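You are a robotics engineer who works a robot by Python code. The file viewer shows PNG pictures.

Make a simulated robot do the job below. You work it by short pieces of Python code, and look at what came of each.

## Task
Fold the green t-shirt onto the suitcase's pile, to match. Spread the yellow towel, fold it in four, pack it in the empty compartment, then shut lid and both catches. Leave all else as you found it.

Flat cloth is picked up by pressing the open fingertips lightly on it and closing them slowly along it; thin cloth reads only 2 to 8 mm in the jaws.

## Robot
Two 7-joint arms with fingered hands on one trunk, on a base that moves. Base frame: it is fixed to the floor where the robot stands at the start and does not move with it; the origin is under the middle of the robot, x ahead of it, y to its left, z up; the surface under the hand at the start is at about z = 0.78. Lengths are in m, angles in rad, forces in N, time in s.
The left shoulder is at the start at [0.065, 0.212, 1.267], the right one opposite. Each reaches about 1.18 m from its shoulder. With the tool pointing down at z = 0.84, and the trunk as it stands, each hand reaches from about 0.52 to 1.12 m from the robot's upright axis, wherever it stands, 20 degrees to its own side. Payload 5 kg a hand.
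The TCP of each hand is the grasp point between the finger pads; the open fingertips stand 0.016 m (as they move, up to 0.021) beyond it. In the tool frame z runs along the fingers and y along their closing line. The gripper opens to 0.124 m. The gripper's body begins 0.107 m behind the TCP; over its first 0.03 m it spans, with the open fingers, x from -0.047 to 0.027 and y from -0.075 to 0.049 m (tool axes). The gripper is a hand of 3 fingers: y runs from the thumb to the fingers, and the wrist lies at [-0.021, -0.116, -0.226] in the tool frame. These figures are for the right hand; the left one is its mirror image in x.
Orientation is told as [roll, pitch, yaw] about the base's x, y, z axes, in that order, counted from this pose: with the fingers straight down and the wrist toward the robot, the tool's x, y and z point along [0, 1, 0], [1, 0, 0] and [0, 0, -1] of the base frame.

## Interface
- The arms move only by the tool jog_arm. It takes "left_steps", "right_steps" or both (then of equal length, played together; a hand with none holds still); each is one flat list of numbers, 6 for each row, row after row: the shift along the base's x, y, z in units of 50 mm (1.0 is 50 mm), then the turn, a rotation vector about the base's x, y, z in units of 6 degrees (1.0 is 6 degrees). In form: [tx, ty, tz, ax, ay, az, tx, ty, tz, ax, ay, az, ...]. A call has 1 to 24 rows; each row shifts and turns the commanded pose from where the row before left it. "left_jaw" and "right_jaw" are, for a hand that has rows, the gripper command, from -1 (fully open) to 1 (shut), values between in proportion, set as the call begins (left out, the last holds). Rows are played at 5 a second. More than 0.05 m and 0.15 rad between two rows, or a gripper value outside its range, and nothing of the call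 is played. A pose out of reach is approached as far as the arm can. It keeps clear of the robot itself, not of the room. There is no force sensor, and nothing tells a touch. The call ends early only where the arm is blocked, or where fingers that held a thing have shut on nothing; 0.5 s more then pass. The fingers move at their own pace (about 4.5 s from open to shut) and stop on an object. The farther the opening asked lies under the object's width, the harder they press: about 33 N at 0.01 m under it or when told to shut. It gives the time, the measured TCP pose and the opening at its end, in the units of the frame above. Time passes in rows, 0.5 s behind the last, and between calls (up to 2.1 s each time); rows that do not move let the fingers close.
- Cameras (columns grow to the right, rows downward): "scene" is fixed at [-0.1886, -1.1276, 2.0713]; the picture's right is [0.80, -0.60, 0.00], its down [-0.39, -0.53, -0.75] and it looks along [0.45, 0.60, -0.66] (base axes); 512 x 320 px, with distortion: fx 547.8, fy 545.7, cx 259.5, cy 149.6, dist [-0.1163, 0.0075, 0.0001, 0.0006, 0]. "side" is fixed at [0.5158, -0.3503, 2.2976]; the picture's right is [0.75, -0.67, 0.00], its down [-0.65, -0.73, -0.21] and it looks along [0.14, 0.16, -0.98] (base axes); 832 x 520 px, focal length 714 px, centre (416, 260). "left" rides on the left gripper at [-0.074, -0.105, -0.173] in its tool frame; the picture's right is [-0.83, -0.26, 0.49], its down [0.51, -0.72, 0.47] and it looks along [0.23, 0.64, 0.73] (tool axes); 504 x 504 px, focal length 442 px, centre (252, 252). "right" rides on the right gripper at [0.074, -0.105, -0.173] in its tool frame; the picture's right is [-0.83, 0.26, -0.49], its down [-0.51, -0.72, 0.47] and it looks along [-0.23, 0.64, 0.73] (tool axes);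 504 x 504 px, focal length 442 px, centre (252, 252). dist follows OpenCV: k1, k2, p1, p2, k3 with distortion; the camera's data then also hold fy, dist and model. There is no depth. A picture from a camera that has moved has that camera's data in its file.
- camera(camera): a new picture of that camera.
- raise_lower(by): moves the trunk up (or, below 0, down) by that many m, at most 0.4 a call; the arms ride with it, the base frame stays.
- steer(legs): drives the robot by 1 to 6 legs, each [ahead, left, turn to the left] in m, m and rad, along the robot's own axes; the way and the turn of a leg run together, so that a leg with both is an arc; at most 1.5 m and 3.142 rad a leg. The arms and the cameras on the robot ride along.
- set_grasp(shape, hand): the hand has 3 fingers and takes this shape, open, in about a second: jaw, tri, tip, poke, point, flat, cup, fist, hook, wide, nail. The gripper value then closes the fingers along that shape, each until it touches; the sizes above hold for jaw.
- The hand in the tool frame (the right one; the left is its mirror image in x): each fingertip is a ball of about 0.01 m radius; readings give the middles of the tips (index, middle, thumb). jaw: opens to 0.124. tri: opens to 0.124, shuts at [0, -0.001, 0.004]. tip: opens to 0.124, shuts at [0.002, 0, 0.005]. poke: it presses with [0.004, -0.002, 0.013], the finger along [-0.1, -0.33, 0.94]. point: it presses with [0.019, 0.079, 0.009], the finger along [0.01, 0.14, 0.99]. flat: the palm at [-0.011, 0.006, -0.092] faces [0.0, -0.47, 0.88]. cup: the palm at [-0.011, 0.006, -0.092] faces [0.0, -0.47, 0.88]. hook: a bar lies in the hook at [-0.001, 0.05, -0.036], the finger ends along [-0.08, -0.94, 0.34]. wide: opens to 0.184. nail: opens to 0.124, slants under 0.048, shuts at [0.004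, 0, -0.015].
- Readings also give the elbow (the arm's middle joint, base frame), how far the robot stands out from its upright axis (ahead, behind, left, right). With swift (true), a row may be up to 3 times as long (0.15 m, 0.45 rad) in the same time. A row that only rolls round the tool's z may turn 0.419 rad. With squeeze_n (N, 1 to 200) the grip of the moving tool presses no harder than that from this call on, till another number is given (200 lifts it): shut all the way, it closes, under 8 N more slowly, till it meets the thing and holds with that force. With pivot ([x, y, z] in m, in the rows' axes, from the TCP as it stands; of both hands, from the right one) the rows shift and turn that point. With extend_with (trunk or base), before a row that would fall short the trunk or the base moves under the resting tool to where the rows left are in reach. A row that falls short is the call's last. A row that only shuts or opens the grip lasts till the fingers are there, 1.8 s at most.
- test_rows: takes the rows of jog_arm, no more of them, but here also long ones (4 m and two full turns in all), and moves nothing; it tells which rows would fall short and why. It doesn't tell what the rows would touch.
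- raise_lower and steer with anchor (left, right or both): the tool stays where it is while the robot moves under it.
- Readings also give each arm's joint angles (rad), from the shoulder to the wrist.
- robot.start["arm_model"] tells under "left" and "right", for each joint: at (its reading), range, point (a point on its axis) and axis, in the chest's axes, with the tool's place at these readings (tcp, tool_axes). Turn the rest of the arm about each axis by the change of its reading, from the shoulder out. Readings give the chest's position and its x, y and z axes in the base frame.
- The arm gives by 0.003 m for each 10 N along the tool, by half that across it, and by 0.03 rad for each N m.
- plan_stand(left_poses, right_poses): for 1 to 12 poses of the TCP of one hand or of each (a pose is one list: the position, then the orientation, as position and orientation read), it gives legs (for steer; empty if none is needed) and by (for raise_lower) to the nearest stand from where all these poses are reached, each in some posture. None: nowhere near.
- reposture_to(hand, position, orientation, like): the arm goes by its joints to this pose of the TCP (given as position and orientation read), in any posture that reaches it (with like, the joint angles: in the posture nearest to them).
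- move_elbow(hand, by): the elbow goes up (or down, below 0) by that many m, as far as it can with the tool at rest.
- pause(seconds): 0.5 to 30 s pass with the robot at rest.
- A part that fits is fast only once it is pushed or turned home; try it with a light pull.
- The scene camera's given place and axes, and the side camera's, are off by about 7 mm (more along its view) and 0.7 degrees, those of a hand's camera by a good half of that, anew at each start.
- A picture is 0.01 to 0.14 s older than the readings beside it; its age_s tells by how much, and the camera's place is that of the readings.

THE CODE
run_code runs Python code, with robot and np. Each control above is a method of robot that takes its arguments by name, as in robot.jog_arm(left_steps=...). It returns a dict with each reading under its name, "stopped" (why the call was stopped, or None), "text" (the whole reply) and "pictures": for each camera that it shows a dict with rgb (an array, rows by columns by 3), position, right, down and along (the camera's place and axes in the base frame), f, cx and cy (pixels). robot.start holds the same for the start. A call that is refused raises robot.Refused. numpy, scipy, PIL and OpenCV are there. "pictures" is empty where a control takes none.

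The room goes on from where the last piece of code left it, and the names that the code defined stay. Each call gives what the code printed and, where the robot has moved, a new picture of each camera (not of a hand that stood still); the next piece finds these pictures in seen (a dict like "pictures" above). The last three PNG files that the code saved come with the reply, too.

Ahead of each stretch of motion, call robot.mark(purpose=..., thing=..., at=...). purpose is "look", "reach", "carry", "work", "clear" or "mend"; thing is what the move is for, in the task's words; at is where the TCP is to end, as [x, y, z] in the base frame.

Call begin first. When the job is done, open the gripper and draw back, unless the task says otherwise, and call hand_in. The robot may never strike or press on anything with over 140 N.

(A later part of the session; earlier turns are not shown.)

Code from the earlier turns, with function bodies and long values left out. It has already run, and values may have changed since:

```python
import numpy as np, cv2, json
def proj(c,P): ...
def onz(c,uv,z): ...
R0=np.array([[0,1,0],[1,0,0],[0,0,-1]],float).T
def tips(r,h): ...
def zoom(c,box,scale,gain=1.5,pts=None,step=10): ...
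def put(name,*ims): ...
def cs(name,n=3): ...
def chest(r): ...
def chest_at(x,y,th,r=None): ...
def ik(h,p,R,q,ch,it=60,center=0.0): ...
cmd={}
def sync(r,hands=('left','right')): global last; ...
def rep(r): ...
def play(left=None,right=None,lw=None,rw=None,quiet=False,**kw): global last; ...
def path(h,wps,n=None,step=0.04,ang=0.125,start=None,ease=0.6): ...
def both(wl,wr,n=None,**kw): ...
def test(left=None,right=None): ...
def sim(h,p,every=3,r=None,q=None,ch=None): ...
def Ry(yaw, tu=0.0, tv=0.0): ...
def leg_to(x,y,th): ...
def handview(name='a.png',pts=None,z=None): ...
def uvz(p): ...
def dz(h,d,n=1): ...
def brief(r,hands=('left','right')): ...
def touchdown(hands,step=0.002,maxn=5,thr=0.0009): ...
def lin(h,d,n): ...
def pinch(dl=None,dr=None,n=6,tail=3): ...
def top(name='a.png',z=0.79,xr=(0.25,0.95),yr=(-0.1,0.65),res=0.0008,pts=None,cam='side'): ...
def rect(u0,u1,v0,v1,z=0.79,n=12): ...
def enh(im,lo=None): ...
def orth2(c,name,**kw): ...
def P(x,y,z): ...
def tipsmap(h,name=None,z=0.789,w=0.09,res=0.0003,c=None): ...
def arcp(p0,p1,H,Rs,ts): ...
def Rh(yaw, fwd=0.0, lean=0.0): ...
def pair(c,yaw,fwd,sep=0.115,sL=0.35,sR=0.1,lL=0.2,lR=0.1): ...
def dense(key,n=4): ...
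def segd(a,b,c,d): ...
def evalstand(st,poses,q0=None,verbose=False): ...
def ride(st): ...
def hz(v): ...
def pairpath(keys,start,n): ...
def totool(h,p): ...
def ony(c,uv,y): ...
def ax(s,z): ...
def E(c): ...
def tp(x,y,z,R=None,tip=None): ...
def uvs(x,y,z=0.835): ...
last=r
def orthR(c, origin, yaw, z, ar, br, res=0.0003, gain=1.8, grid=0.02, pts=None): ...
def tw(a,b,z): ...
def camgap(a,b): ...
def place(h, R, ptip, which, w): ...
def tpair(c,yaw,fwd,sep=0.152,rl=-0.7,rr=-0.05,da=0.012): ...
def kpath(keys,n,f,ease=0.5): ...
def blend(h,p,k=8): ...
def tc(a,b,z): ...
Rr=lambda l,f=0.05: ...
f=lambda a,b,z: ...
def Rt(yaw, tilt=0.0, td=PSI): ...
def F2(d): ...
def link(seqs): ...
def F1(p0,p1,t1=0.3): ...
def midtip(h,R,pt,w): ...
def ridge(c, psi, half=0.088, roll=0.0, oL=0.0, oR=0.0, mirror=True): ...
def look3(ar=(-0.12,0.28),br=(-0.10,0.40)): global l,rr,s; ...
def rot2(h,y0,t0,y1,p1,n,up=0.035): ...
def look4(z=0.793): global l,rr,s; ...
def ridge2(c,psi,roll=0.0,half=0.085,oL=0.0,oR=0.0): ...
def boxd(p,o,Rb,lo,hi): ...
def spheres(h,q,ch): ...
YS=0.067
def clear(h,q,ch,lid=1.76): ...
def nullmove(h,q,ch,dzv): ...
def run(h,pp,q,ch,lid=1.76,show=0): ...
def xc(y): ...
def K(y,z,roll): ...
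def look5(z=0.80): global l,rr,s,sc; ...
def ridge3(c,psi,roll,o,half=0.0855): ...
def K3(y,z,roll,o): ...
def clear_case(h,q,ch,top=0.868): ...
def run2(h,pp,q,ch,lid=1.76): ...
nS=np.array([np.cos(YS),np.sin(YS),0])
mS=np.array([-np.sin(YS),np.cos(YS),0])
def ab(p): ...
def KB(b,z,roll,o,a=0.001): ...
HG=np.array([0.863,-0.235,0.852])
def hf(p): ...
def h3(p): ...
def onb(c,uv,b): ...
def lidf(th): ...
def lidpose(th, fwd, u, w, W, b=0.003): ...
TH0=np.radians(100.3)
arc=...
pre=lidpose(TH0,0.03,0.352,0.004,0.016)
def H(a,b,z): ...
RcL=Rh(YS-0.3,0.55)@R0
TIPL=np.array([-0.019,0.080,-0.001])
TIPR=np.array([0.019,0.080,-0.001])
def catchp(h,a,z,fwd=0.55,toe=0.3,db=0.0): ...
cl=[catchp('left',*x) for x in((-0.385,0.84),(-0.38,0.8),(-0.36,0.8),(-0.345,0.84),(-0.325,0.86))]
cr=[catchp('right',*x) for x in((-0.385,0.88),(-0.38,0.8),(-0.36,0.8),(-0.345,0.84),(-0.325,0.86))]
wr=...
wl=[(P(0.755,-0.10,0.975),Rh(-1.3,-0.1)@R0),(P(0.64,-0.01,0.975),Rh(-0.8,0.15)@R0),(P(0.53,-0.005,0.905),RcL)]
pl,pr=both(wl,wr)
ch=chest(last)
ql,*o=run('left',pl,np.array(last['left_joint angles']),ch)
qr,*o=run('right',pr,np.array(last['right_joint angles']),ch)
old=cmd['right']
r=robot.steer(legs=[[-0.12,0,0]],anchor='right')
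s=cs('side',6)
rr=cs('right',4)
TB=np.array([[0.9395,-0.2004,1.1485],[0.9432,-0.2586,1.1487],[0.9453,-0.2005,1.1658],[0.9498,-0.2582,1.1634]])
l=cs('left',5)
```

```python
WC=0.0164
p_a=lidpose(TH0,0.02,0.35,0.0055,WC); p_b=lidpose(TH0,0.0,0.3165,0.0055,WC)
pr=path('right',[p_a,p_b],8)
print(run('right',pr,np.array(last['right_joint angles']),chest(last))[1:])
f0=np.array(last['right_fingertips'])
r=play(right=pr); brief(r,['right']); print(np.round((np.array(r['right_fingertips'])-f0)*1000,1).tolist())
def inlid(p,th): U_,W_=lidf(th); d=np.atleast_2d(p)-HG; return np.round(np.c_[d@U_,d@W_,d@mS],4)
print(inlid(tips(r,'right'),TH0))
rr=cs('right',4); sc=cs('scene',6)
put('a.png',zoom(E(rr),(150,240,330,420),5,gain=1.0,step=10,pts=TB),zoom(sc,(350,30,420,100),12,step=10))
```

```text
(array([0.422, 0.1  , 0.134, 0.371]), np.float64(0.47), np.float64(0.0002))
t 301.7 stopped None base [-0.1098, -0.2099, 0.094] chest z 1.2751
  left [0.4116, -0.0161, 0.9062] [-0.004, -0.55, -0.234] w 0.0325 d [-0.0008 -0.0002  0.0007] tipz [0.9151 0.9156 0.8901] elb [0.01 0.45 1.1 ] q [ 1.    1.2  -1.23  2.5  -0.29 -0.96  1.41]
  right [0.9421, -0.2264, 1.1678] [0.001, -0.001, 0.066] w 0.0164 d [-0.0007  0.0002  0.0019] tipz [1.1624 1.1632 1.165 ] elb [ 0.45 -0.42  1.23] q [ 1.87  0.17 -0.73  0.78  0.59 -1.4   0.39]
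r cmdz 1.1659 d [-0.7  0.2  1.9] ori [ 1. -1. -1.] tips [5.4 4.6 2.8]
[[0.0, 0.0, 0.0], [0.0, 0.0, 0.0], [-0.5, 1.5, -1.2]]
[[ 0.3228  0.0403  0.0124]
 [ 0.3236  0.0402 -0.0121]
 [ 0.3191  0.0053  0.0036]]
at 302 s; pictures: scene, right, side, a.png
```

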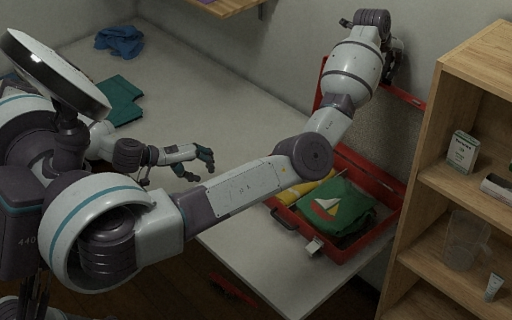

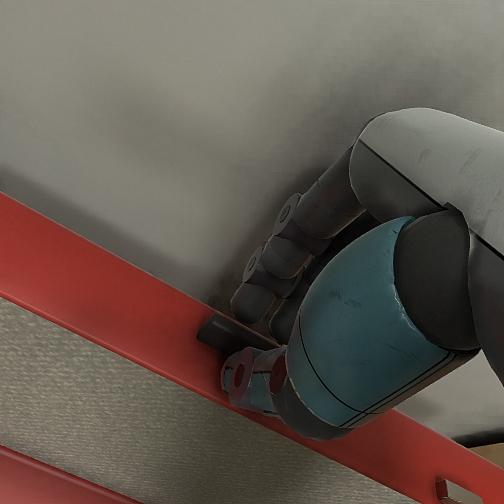

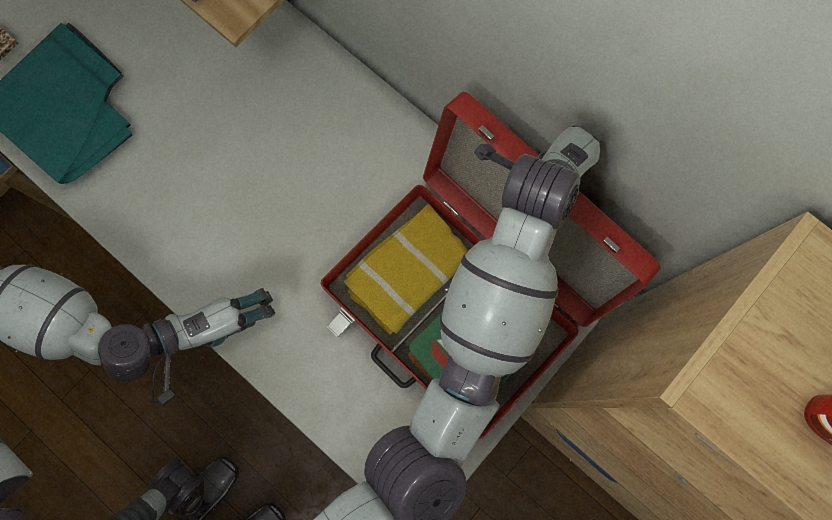

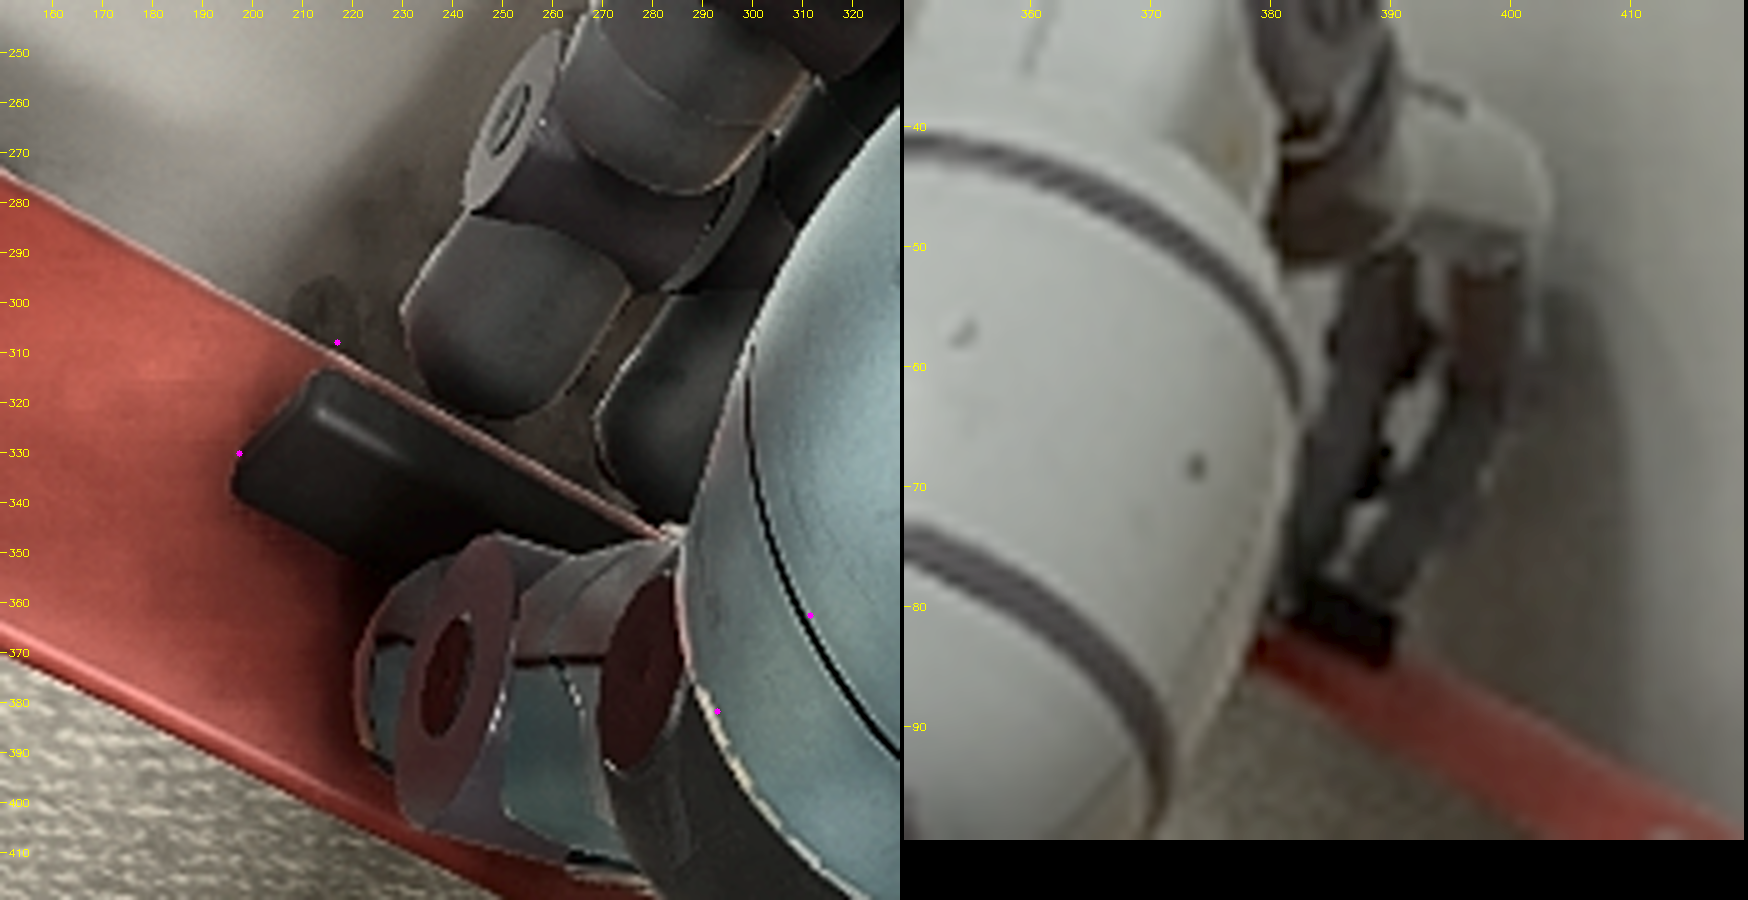

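```python
ths=100.3-(100.3-60)*(lambda t:t-0.5*np.sin(2*np.pi*t)/(2*np.pi))(np.linspace(0,1,13)[1:])
pr=[lidpose(np.radians(t),float(max(0,np.radians(90-t))),min(0.3192,0.3175+0.0006*(100.3-t)),0.0055,WC) for t in ths]
robot.mark(purpose='work',thing='suitcase lid',at=[float(v) for v in arc[-1][0]])
r=play(right=pr); brief(r,['right']); print(np.round((np.array(r['right_fingertips'])-f0)*1000,1).tolist()); print(inlid(tips(r,'right'),np.radians(60)))
def tabpts(th): U_,W_=lidf(th); return np.array([HG+u*U_+w*W_+b*mS for u,w,b in((0.3058,0.0243,0.029),(0.323,0.0277,0.029),(0.3058,0.0243,-0.029),(0.323,0.0277,-0.029))])
rr=cs('right',4); sc=cs('scene',6); l=cs('left',3)
put('a.png',zoom(E(rr),(150,240,330,420),5,gain=1.0,step=10,pts=tabpts(np.radians(60))),zoom(E(l),(0,0,504,504),1.8,gain=1.0,step=0))
```

```text
t 304.6 stopped None base [-0.1098, -0.2099, 0.094] chest z 1.2752
  left [0.4117, -0.0159, 0.9059] [-0.004, -0.55, -0.234] w 0.0325 d [-0.0007  0.      0.0004] tipz [0.9148 0.9153 0.8898] elb [0.01 0.45 1.1 ] q [ 1.    1.2  -1.23  2.5  -0.29 -0.95  1.41]
  right [0.7209, -0.2415, 1.1447] [0.0, -0.527, 0.064] w 0.0147 d [-0.0014 -0.0001  0.0014] tipz [1.1491 1.1497 1.1316] elb [ 0.35 -0.62  1.05] q [ 1.39  0.57 -0.76  2.01  0.22 -1.48  0.87]
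r cmdz 1.1433 d [-1.4 -0.1  1.4] ori [ 0. -3. -3.] tips [4.9 4.6 4. ]
[[0.0, -0.8, -0.5], [0.0, 0.0, 0.0], [0.0, -0.5, 0.0]]
[[ 0.3197  0.0403  0.0121]
 [ 0.3201  0.0411 -0.0124]
 [ 0.3205  0.004   0.0039]]
at 305 s; pictures: scene, right, side, a.png
```

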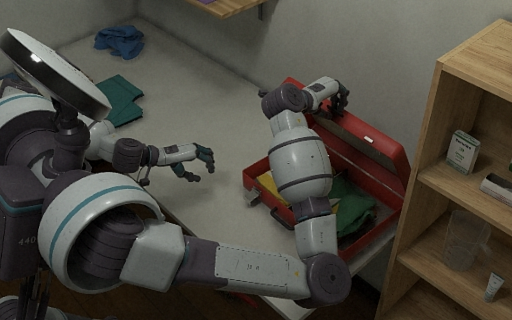

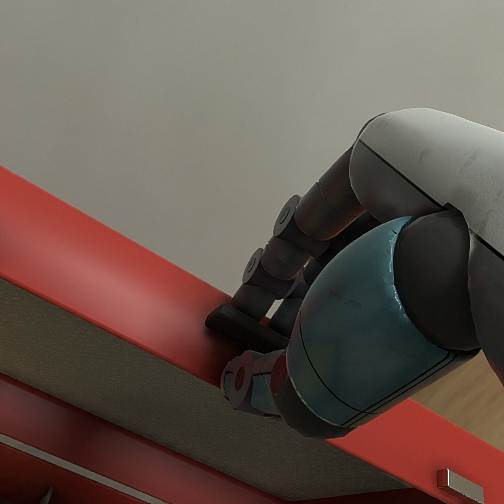

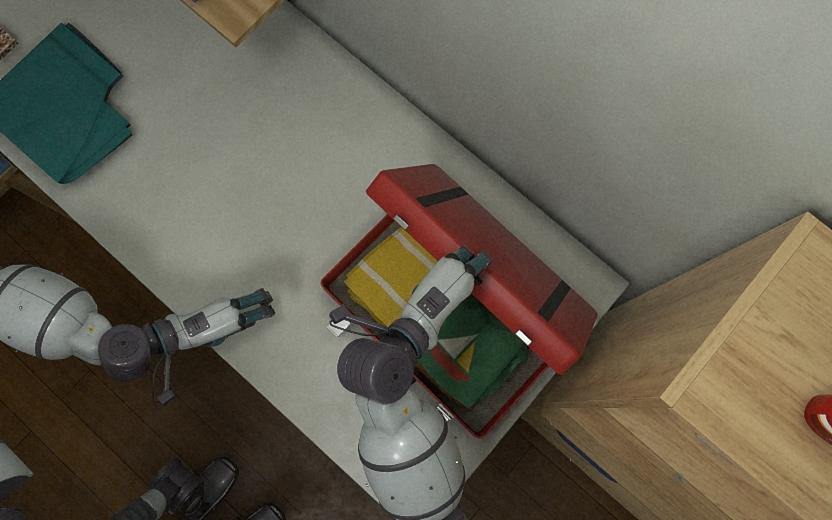

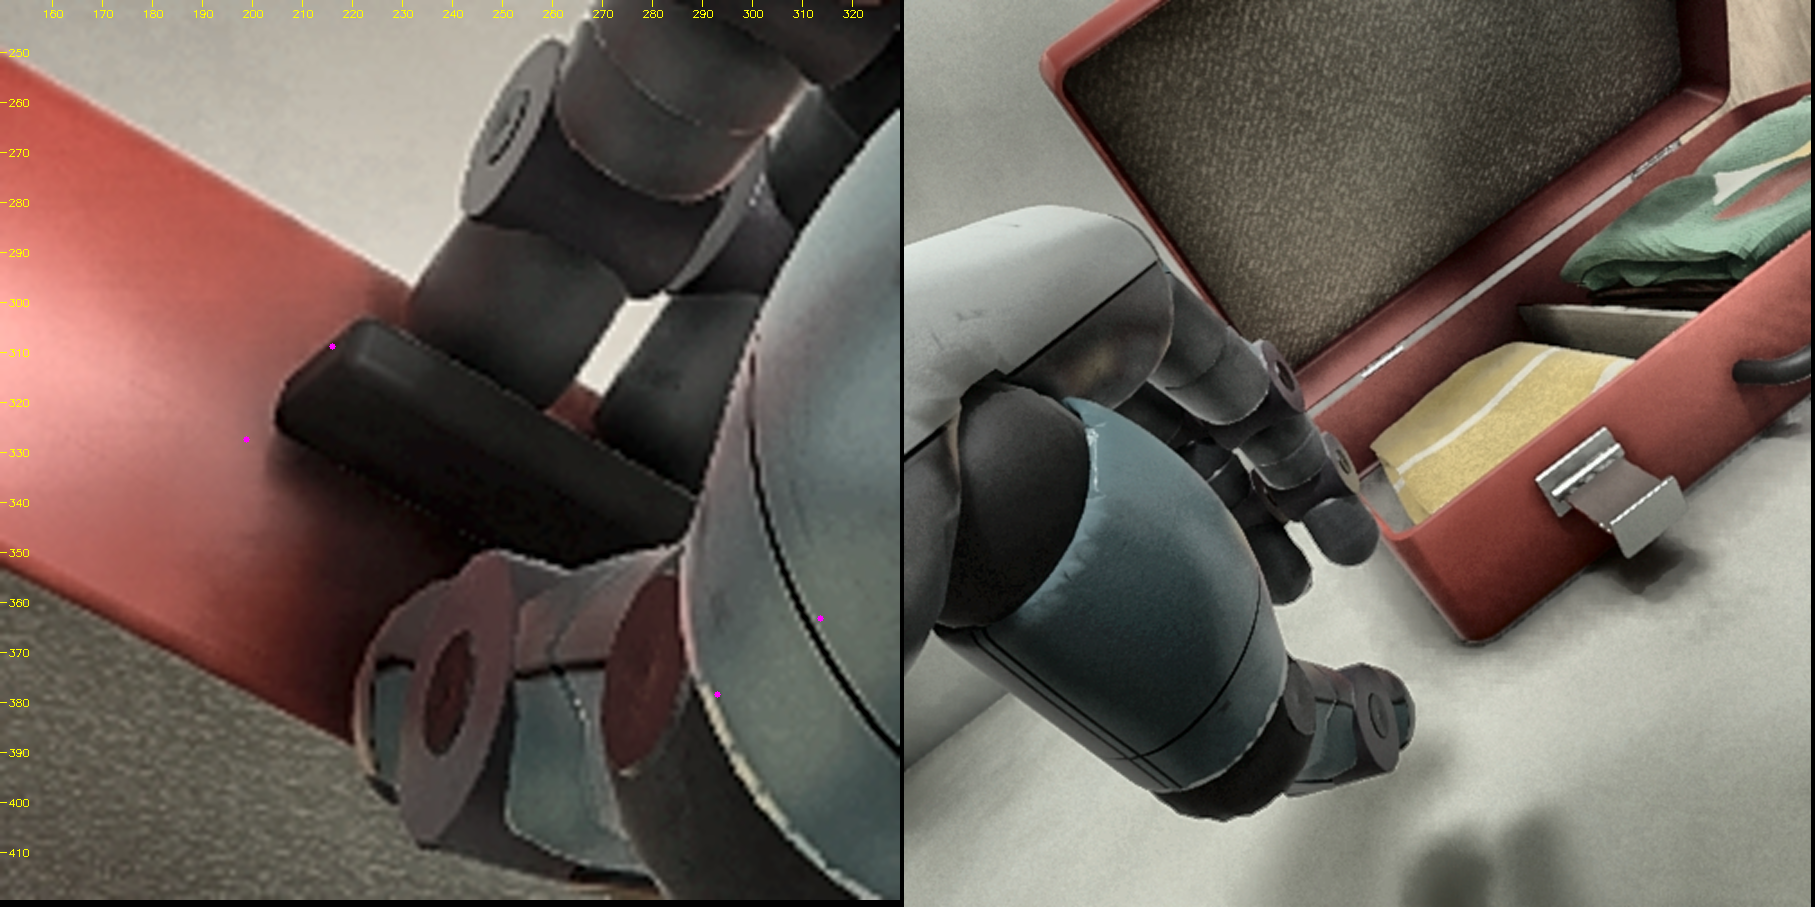

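```python
ths=60-(60-26)*(lambda t:t-0.5*np.sin(2*np.pi*t)/(2*np.pi))(np.linspace(0,1,11)[1:])
pr=[lidpose(np.radians(t),float(np.radians(90-t)),0.3208,0.0055,WC) for t in ths]
r=play(right=pr); brief(r,['right']); print(np.round((np.array(r['right_fingertips'])-f0)*1000,1).tolist()); print(inlid(tips(r,'right'),np.radians(26)))
rr=cs('right',4); sc=cs('scene',6); l=cs('left',3)
put('a.png',zoom(E(rr),(150,240,330,420),5,gain=1.0,step=10,pts=tabpts(np.radians(26))),zoom(E(l),(0,0,504,504),1.8,gain=1.0,step=0))
put('b.png',zoom(sc,(200,130,360,260),7,step=10))
```

```text
t 307.0 stopped None base [-0.1099, -0.2099, 0.094] chest z 1.2745
  left [0.4114, -0.016, 0.9061] [-0.004, -0.55, -0.236] w 0.0325 d [-0.001  -0.0001  0.0006] tipz [0.915  0.9155 0.89  ] elb [0.01 0.45 1.1 ] q [ 1.    1.2  -1.23  2.5  -0.29 -0.96  1.41]
  right [0.5795, -0.2508, 1.0159] [0.009, -1.115, 0.061] w 0.0157 d [-0.0028  0.      0.0004] tipz [1.0301 1.0295 0.9969] elb [ 0.17 -0.69  0.93] q [ 0.83  0.73 -0.93  2.27 -0.9  -1.15  1.38]
r cmdz 1.0155 d [-2.8  0.   0.4] ori [4. 2. 2.] tips [5.1 5.1 4. ]
[[-0.2, 0.4, -0.3], [0.3, -0.2, 0.5], [0.0, -0.5, 0.0]]
[[ 0.3219  0.0412  0.0121]
 [ 0.3218  0.0405 -0.0119]
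 [ 0.3231  0.0036  0.0041]]
at 307 s; pictures: scene, right, side, a.png, b.png
```

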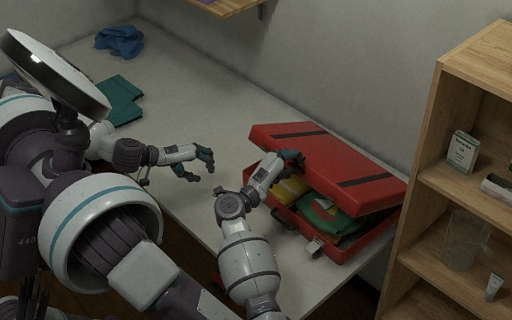

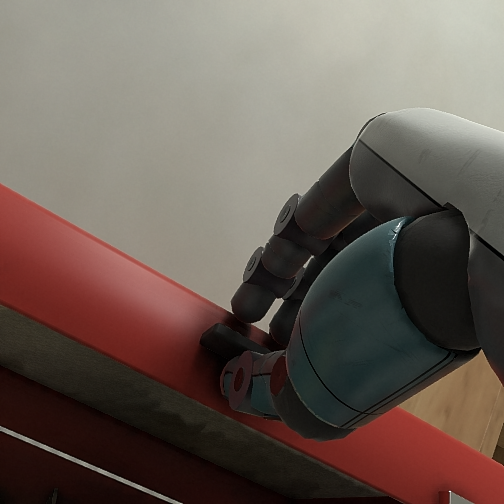

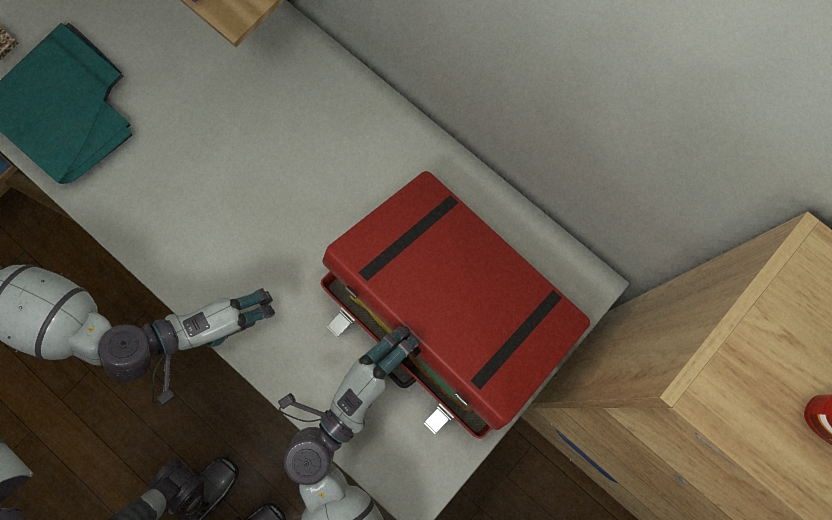

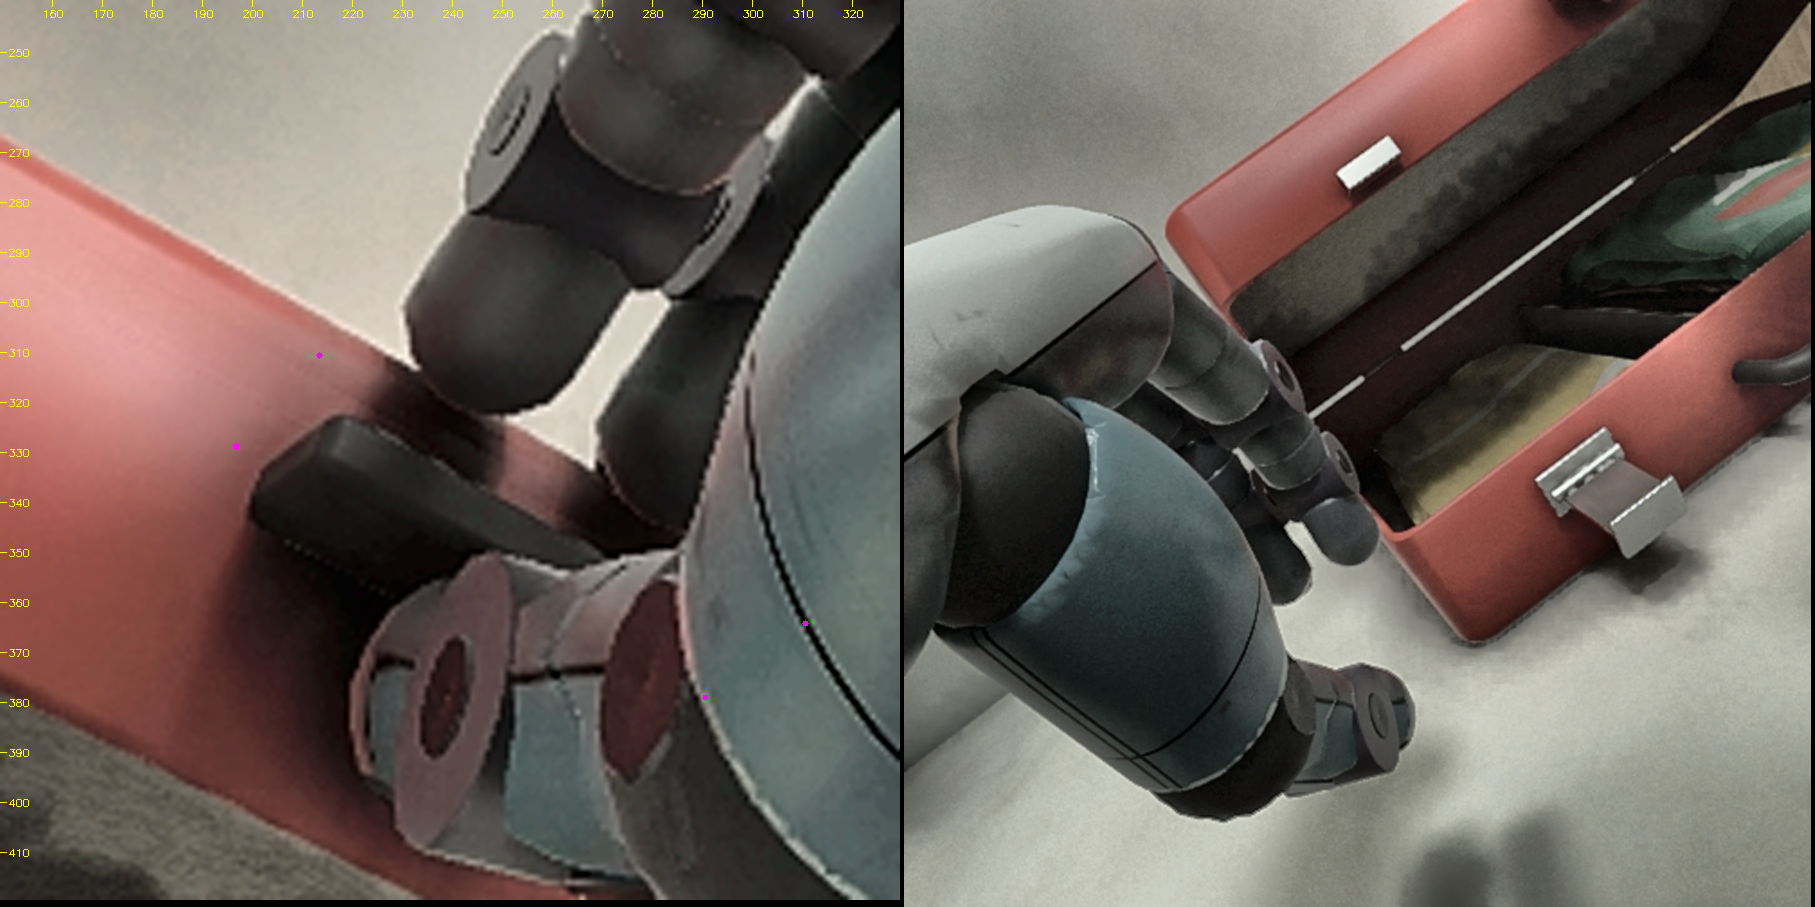

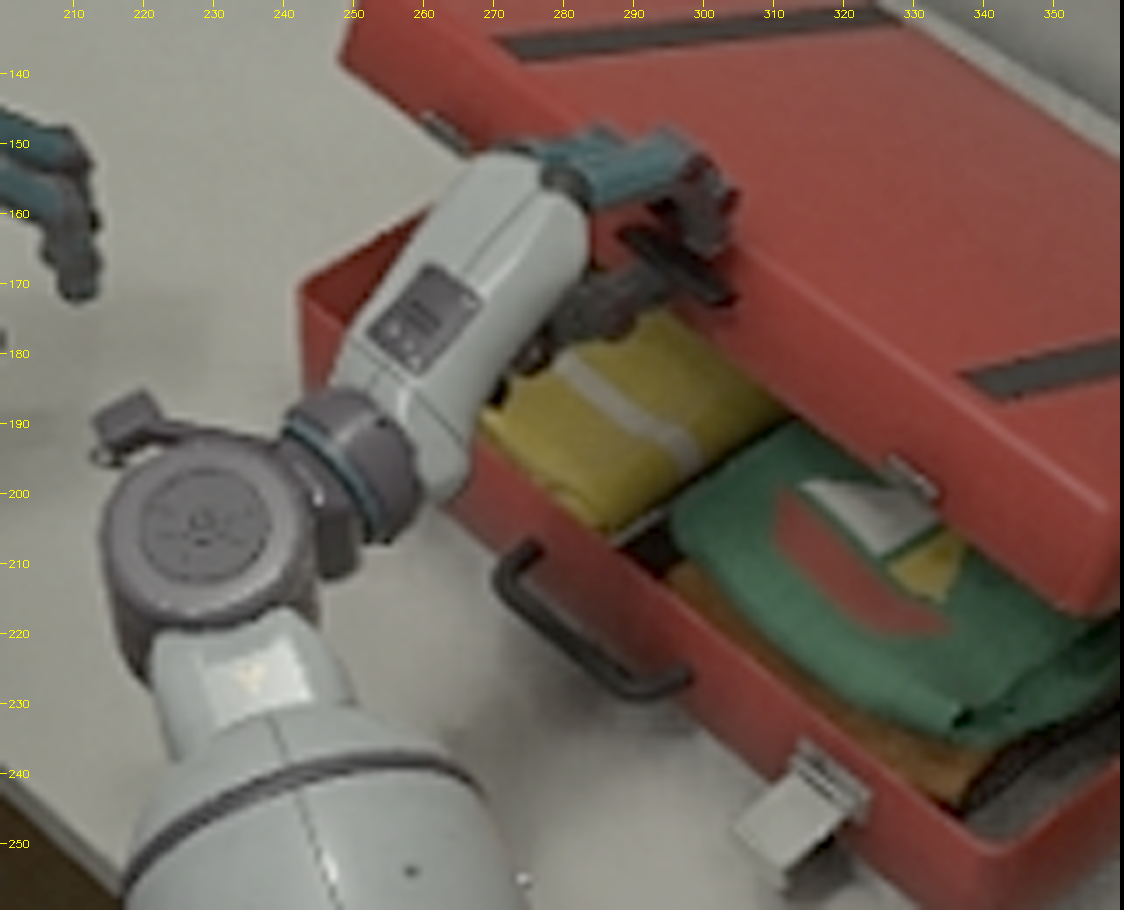

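```python
pr=[]
for i in range(1,6):
    t=26-0.8*i; pr.append(lidpose(np.radians(t),float(np.radians(90-t)),0.3218,0.0055,min(0.04,WC+0.0055*i)))
for x in np.linspace(0,1,13)[1:]:
    e=x-(0.25 if x<0.5 else 0.8)*np.sin(2*np.pi*x)/(2*np.pi); t=22*(1-e)
    pr.append(lidpose(np.radians(t),float(np.radians(68)+(1.12-np.radians(68))*e),0.3218+0.0015*e,0.0055,0.04))
print(run('right',pr,np.array(last['right_joint angles']),chest(last),lid=3.0,show=6)[1:],camgap([cmd['left']]*len(pr),pr).min())
r=play(right=pr,rw=0.04); brief(r,['right']); print(inlid(tips(r,'right'),0.0))
rr=cs('right',4); sc=cs('scene',6); l=cs('left',3); s=cs('side',6)
put('a.png',zoom(E(rr),(0,150,504,504),2,gain=1.0,step=20),zoom(E(l),(200,100,504,400),2.4,gain=1.0,step=20))
put('b.png',zoom(sc,(200,130,360,270),7,step=10))
```

```text
r [ 0.58  -0.251  1.014] [ 0.83  0.72 -0.93  2.26 -0.93 -1.14  1.4 ] elb [ 0.17 -0.69  0.93] wr [ 0.33 -0.29  1.01] [0.542 0.403 0.339 0.125]
    r [ 0.569 -0.252  0.992] [ 0.78  0.73 -0.95  2.23 -1.06 -1.13  1.49] elb [ 0.15 -0.7   0.92] wr [ 0.32 -0.29  0.97] [0.555 0.402 0.348 0.102]
    r [ 0.552 -0.253  0.914] [ 0.7   0.72 -1.    2.15 -1.17 -1.12  1.6 ] elb [ 0.12 -0.7   0.91] wr [ 0.3  -0.29  0.9 ] [0.587 0.387 0.357 0.061]
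    r [ 0.55  -0.253  0.886] [ 0.68  0.71 -1.01  2.1  -1.2  -1.12  1.64] elb [ 0.11 -0.69  0.9 ] wr [ 0.3  -0.29  0.88] [0.598 0.381 0.358 0.038]
(array([0.542, 0.381, 0.339, 0.038]), np.float64(0.25), np.float64(0.0002)) 0.128
t 310.9 stopped None base [-0.1099, -0.2099, 0.094] chest z 1.2748
  left [0.4115, -0.0158, 0.9057] [-0.004, -0.55, -0.234] w 0.0325 d [-0.0009  0.0001  0.0002] tipz [0.9146 0.9151 0.8896] elb [0.01 0.45 1.1 ] q [ 1.    1.2  -1.23  2.5  -0.29 -0.96  1.41]
  right [0.5495, -0.2529, 0.8867] [0.009, -1.126, 0.056] w 0.0399 d [-0.0006  0.0001  0.0007] tipz [0.9122 0.9123 0.857 ] elb [ 0.11 -0.69  0.9 ] q [ 0.68  0.71 -1.01  2.1  -1.21 -1.12  1.65]
r cmdz 0.8860 d [-0.6  0.1  0.7] ori [ 4. -6. -3.] tips [5.5 5.4 4. ]
[[ 0.2958  0.0602  0.0121]
 [ 0.2958  0.0603 -0.0135]
 [ 0.3237  0.005   0.0035]]
at 311 s; pictures: scene, right, side, a.png, b.png
```

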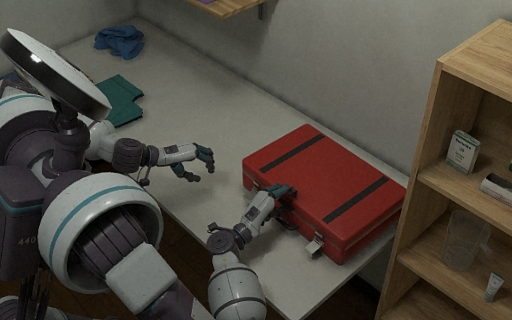

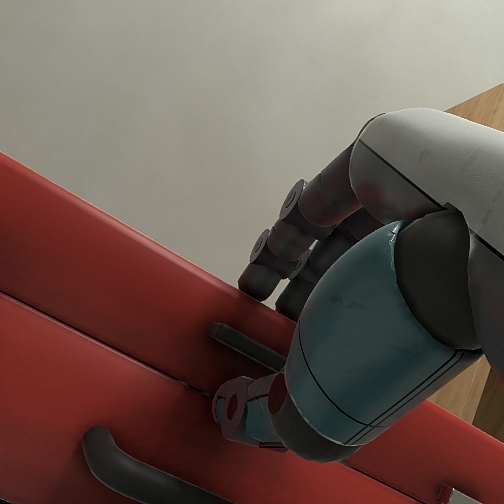

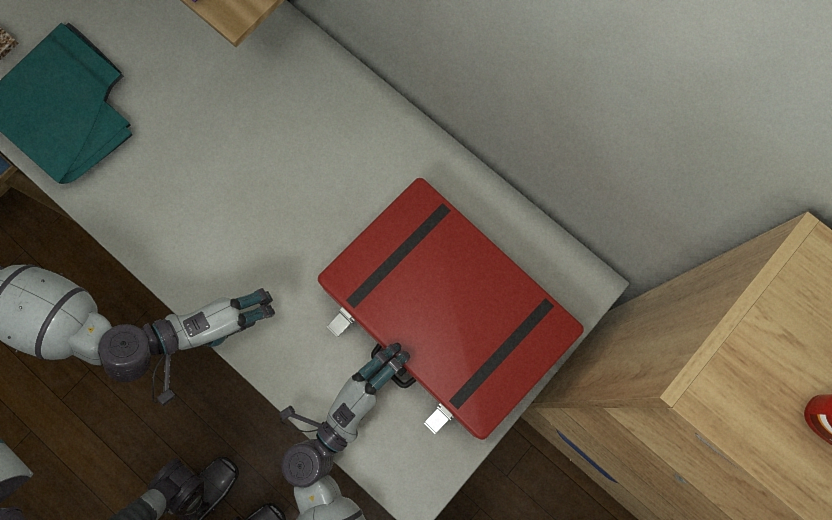

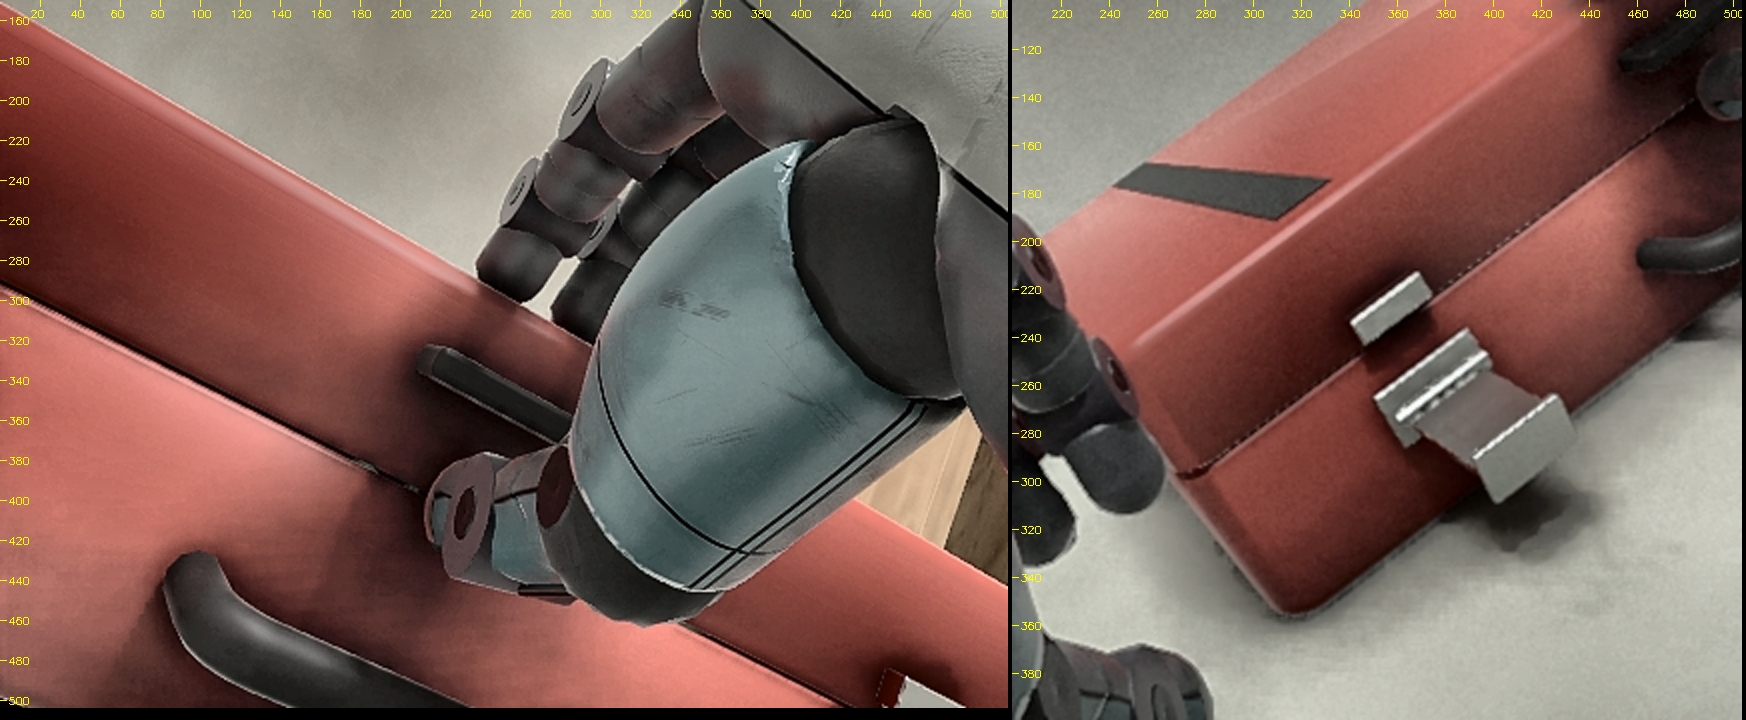

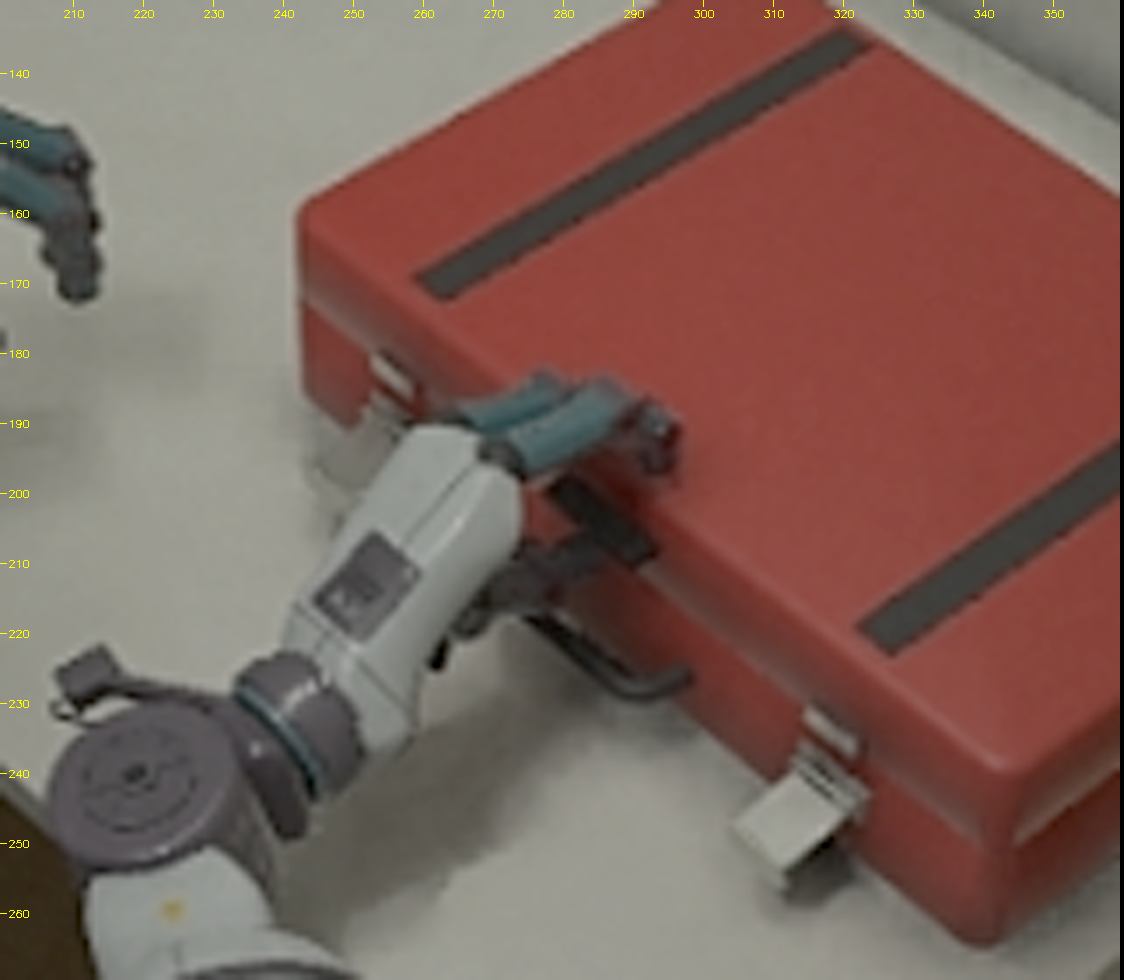

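```python
robot.mark(purpose='reach',thing='left catch',at=[float(v) for v in catchp('left',-0.37,0.80)[0]])
r=robot.set_grasp(shape='point',hand='left'); last=r
print(r['left_fingertips'],r['left_position'],r['left_gripper_width'])
sc=cs('scene',10); s=cs('side',6); l=cs('left',5)
put('a.png',zoom(sc,(110,125,250,205),8,step=10,pts=tips(r,'left')))
put('b.png',zoom(E(l),(0,0,504,504),2,gain=1.0,step=20))
for nm,u in(('hook top L',(391.5,290)),('hook top R',(426,263.5)),('lip bottom L',(402,309.5)),('lip bottom R',(435.5,283)),('barrel L',(361.5,276)),('barrel R',(397,249))):
    print(nm,[h3(onb(l,u,b)).tolist() for b in ((0.153,0.156) if nm[-1]=='L' else (0.121,0.124))])
```

```text
[[-0.0191, 0.0796, -0.0008], [0.0141, -0.0087, -0.066], [-0.0242, 0.0399, -0.0333]] [0.4116, -0.0159, 0.9058] 0.0
hook top L [[-0.3623, 0.153, 0.835], [-0.3723, 0.156, 0.8412]]
hook top R [[-0.3593, 0.121, 0.8333], [-0.3665, 0.124, 0.8378]]
lip bottom L [[-0.3593, 0.153, 0.8155], [-0.3694, 0.156, 0.8224]]
lip bottom R [[-0.3567, 0.121, 0.8143], [-0.364, 0.124, 0.8193]]
barrel L [[-0.3124, 0.153, 0.8312], [-0.3243, 0.156, 0.8375]]
barrel R [[-0.3245, 0.121, 0.8378], [-0.3327, 0.124, 0.8421]]
at 313 s; pictures: scene, left, side, a.png, b.png
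```

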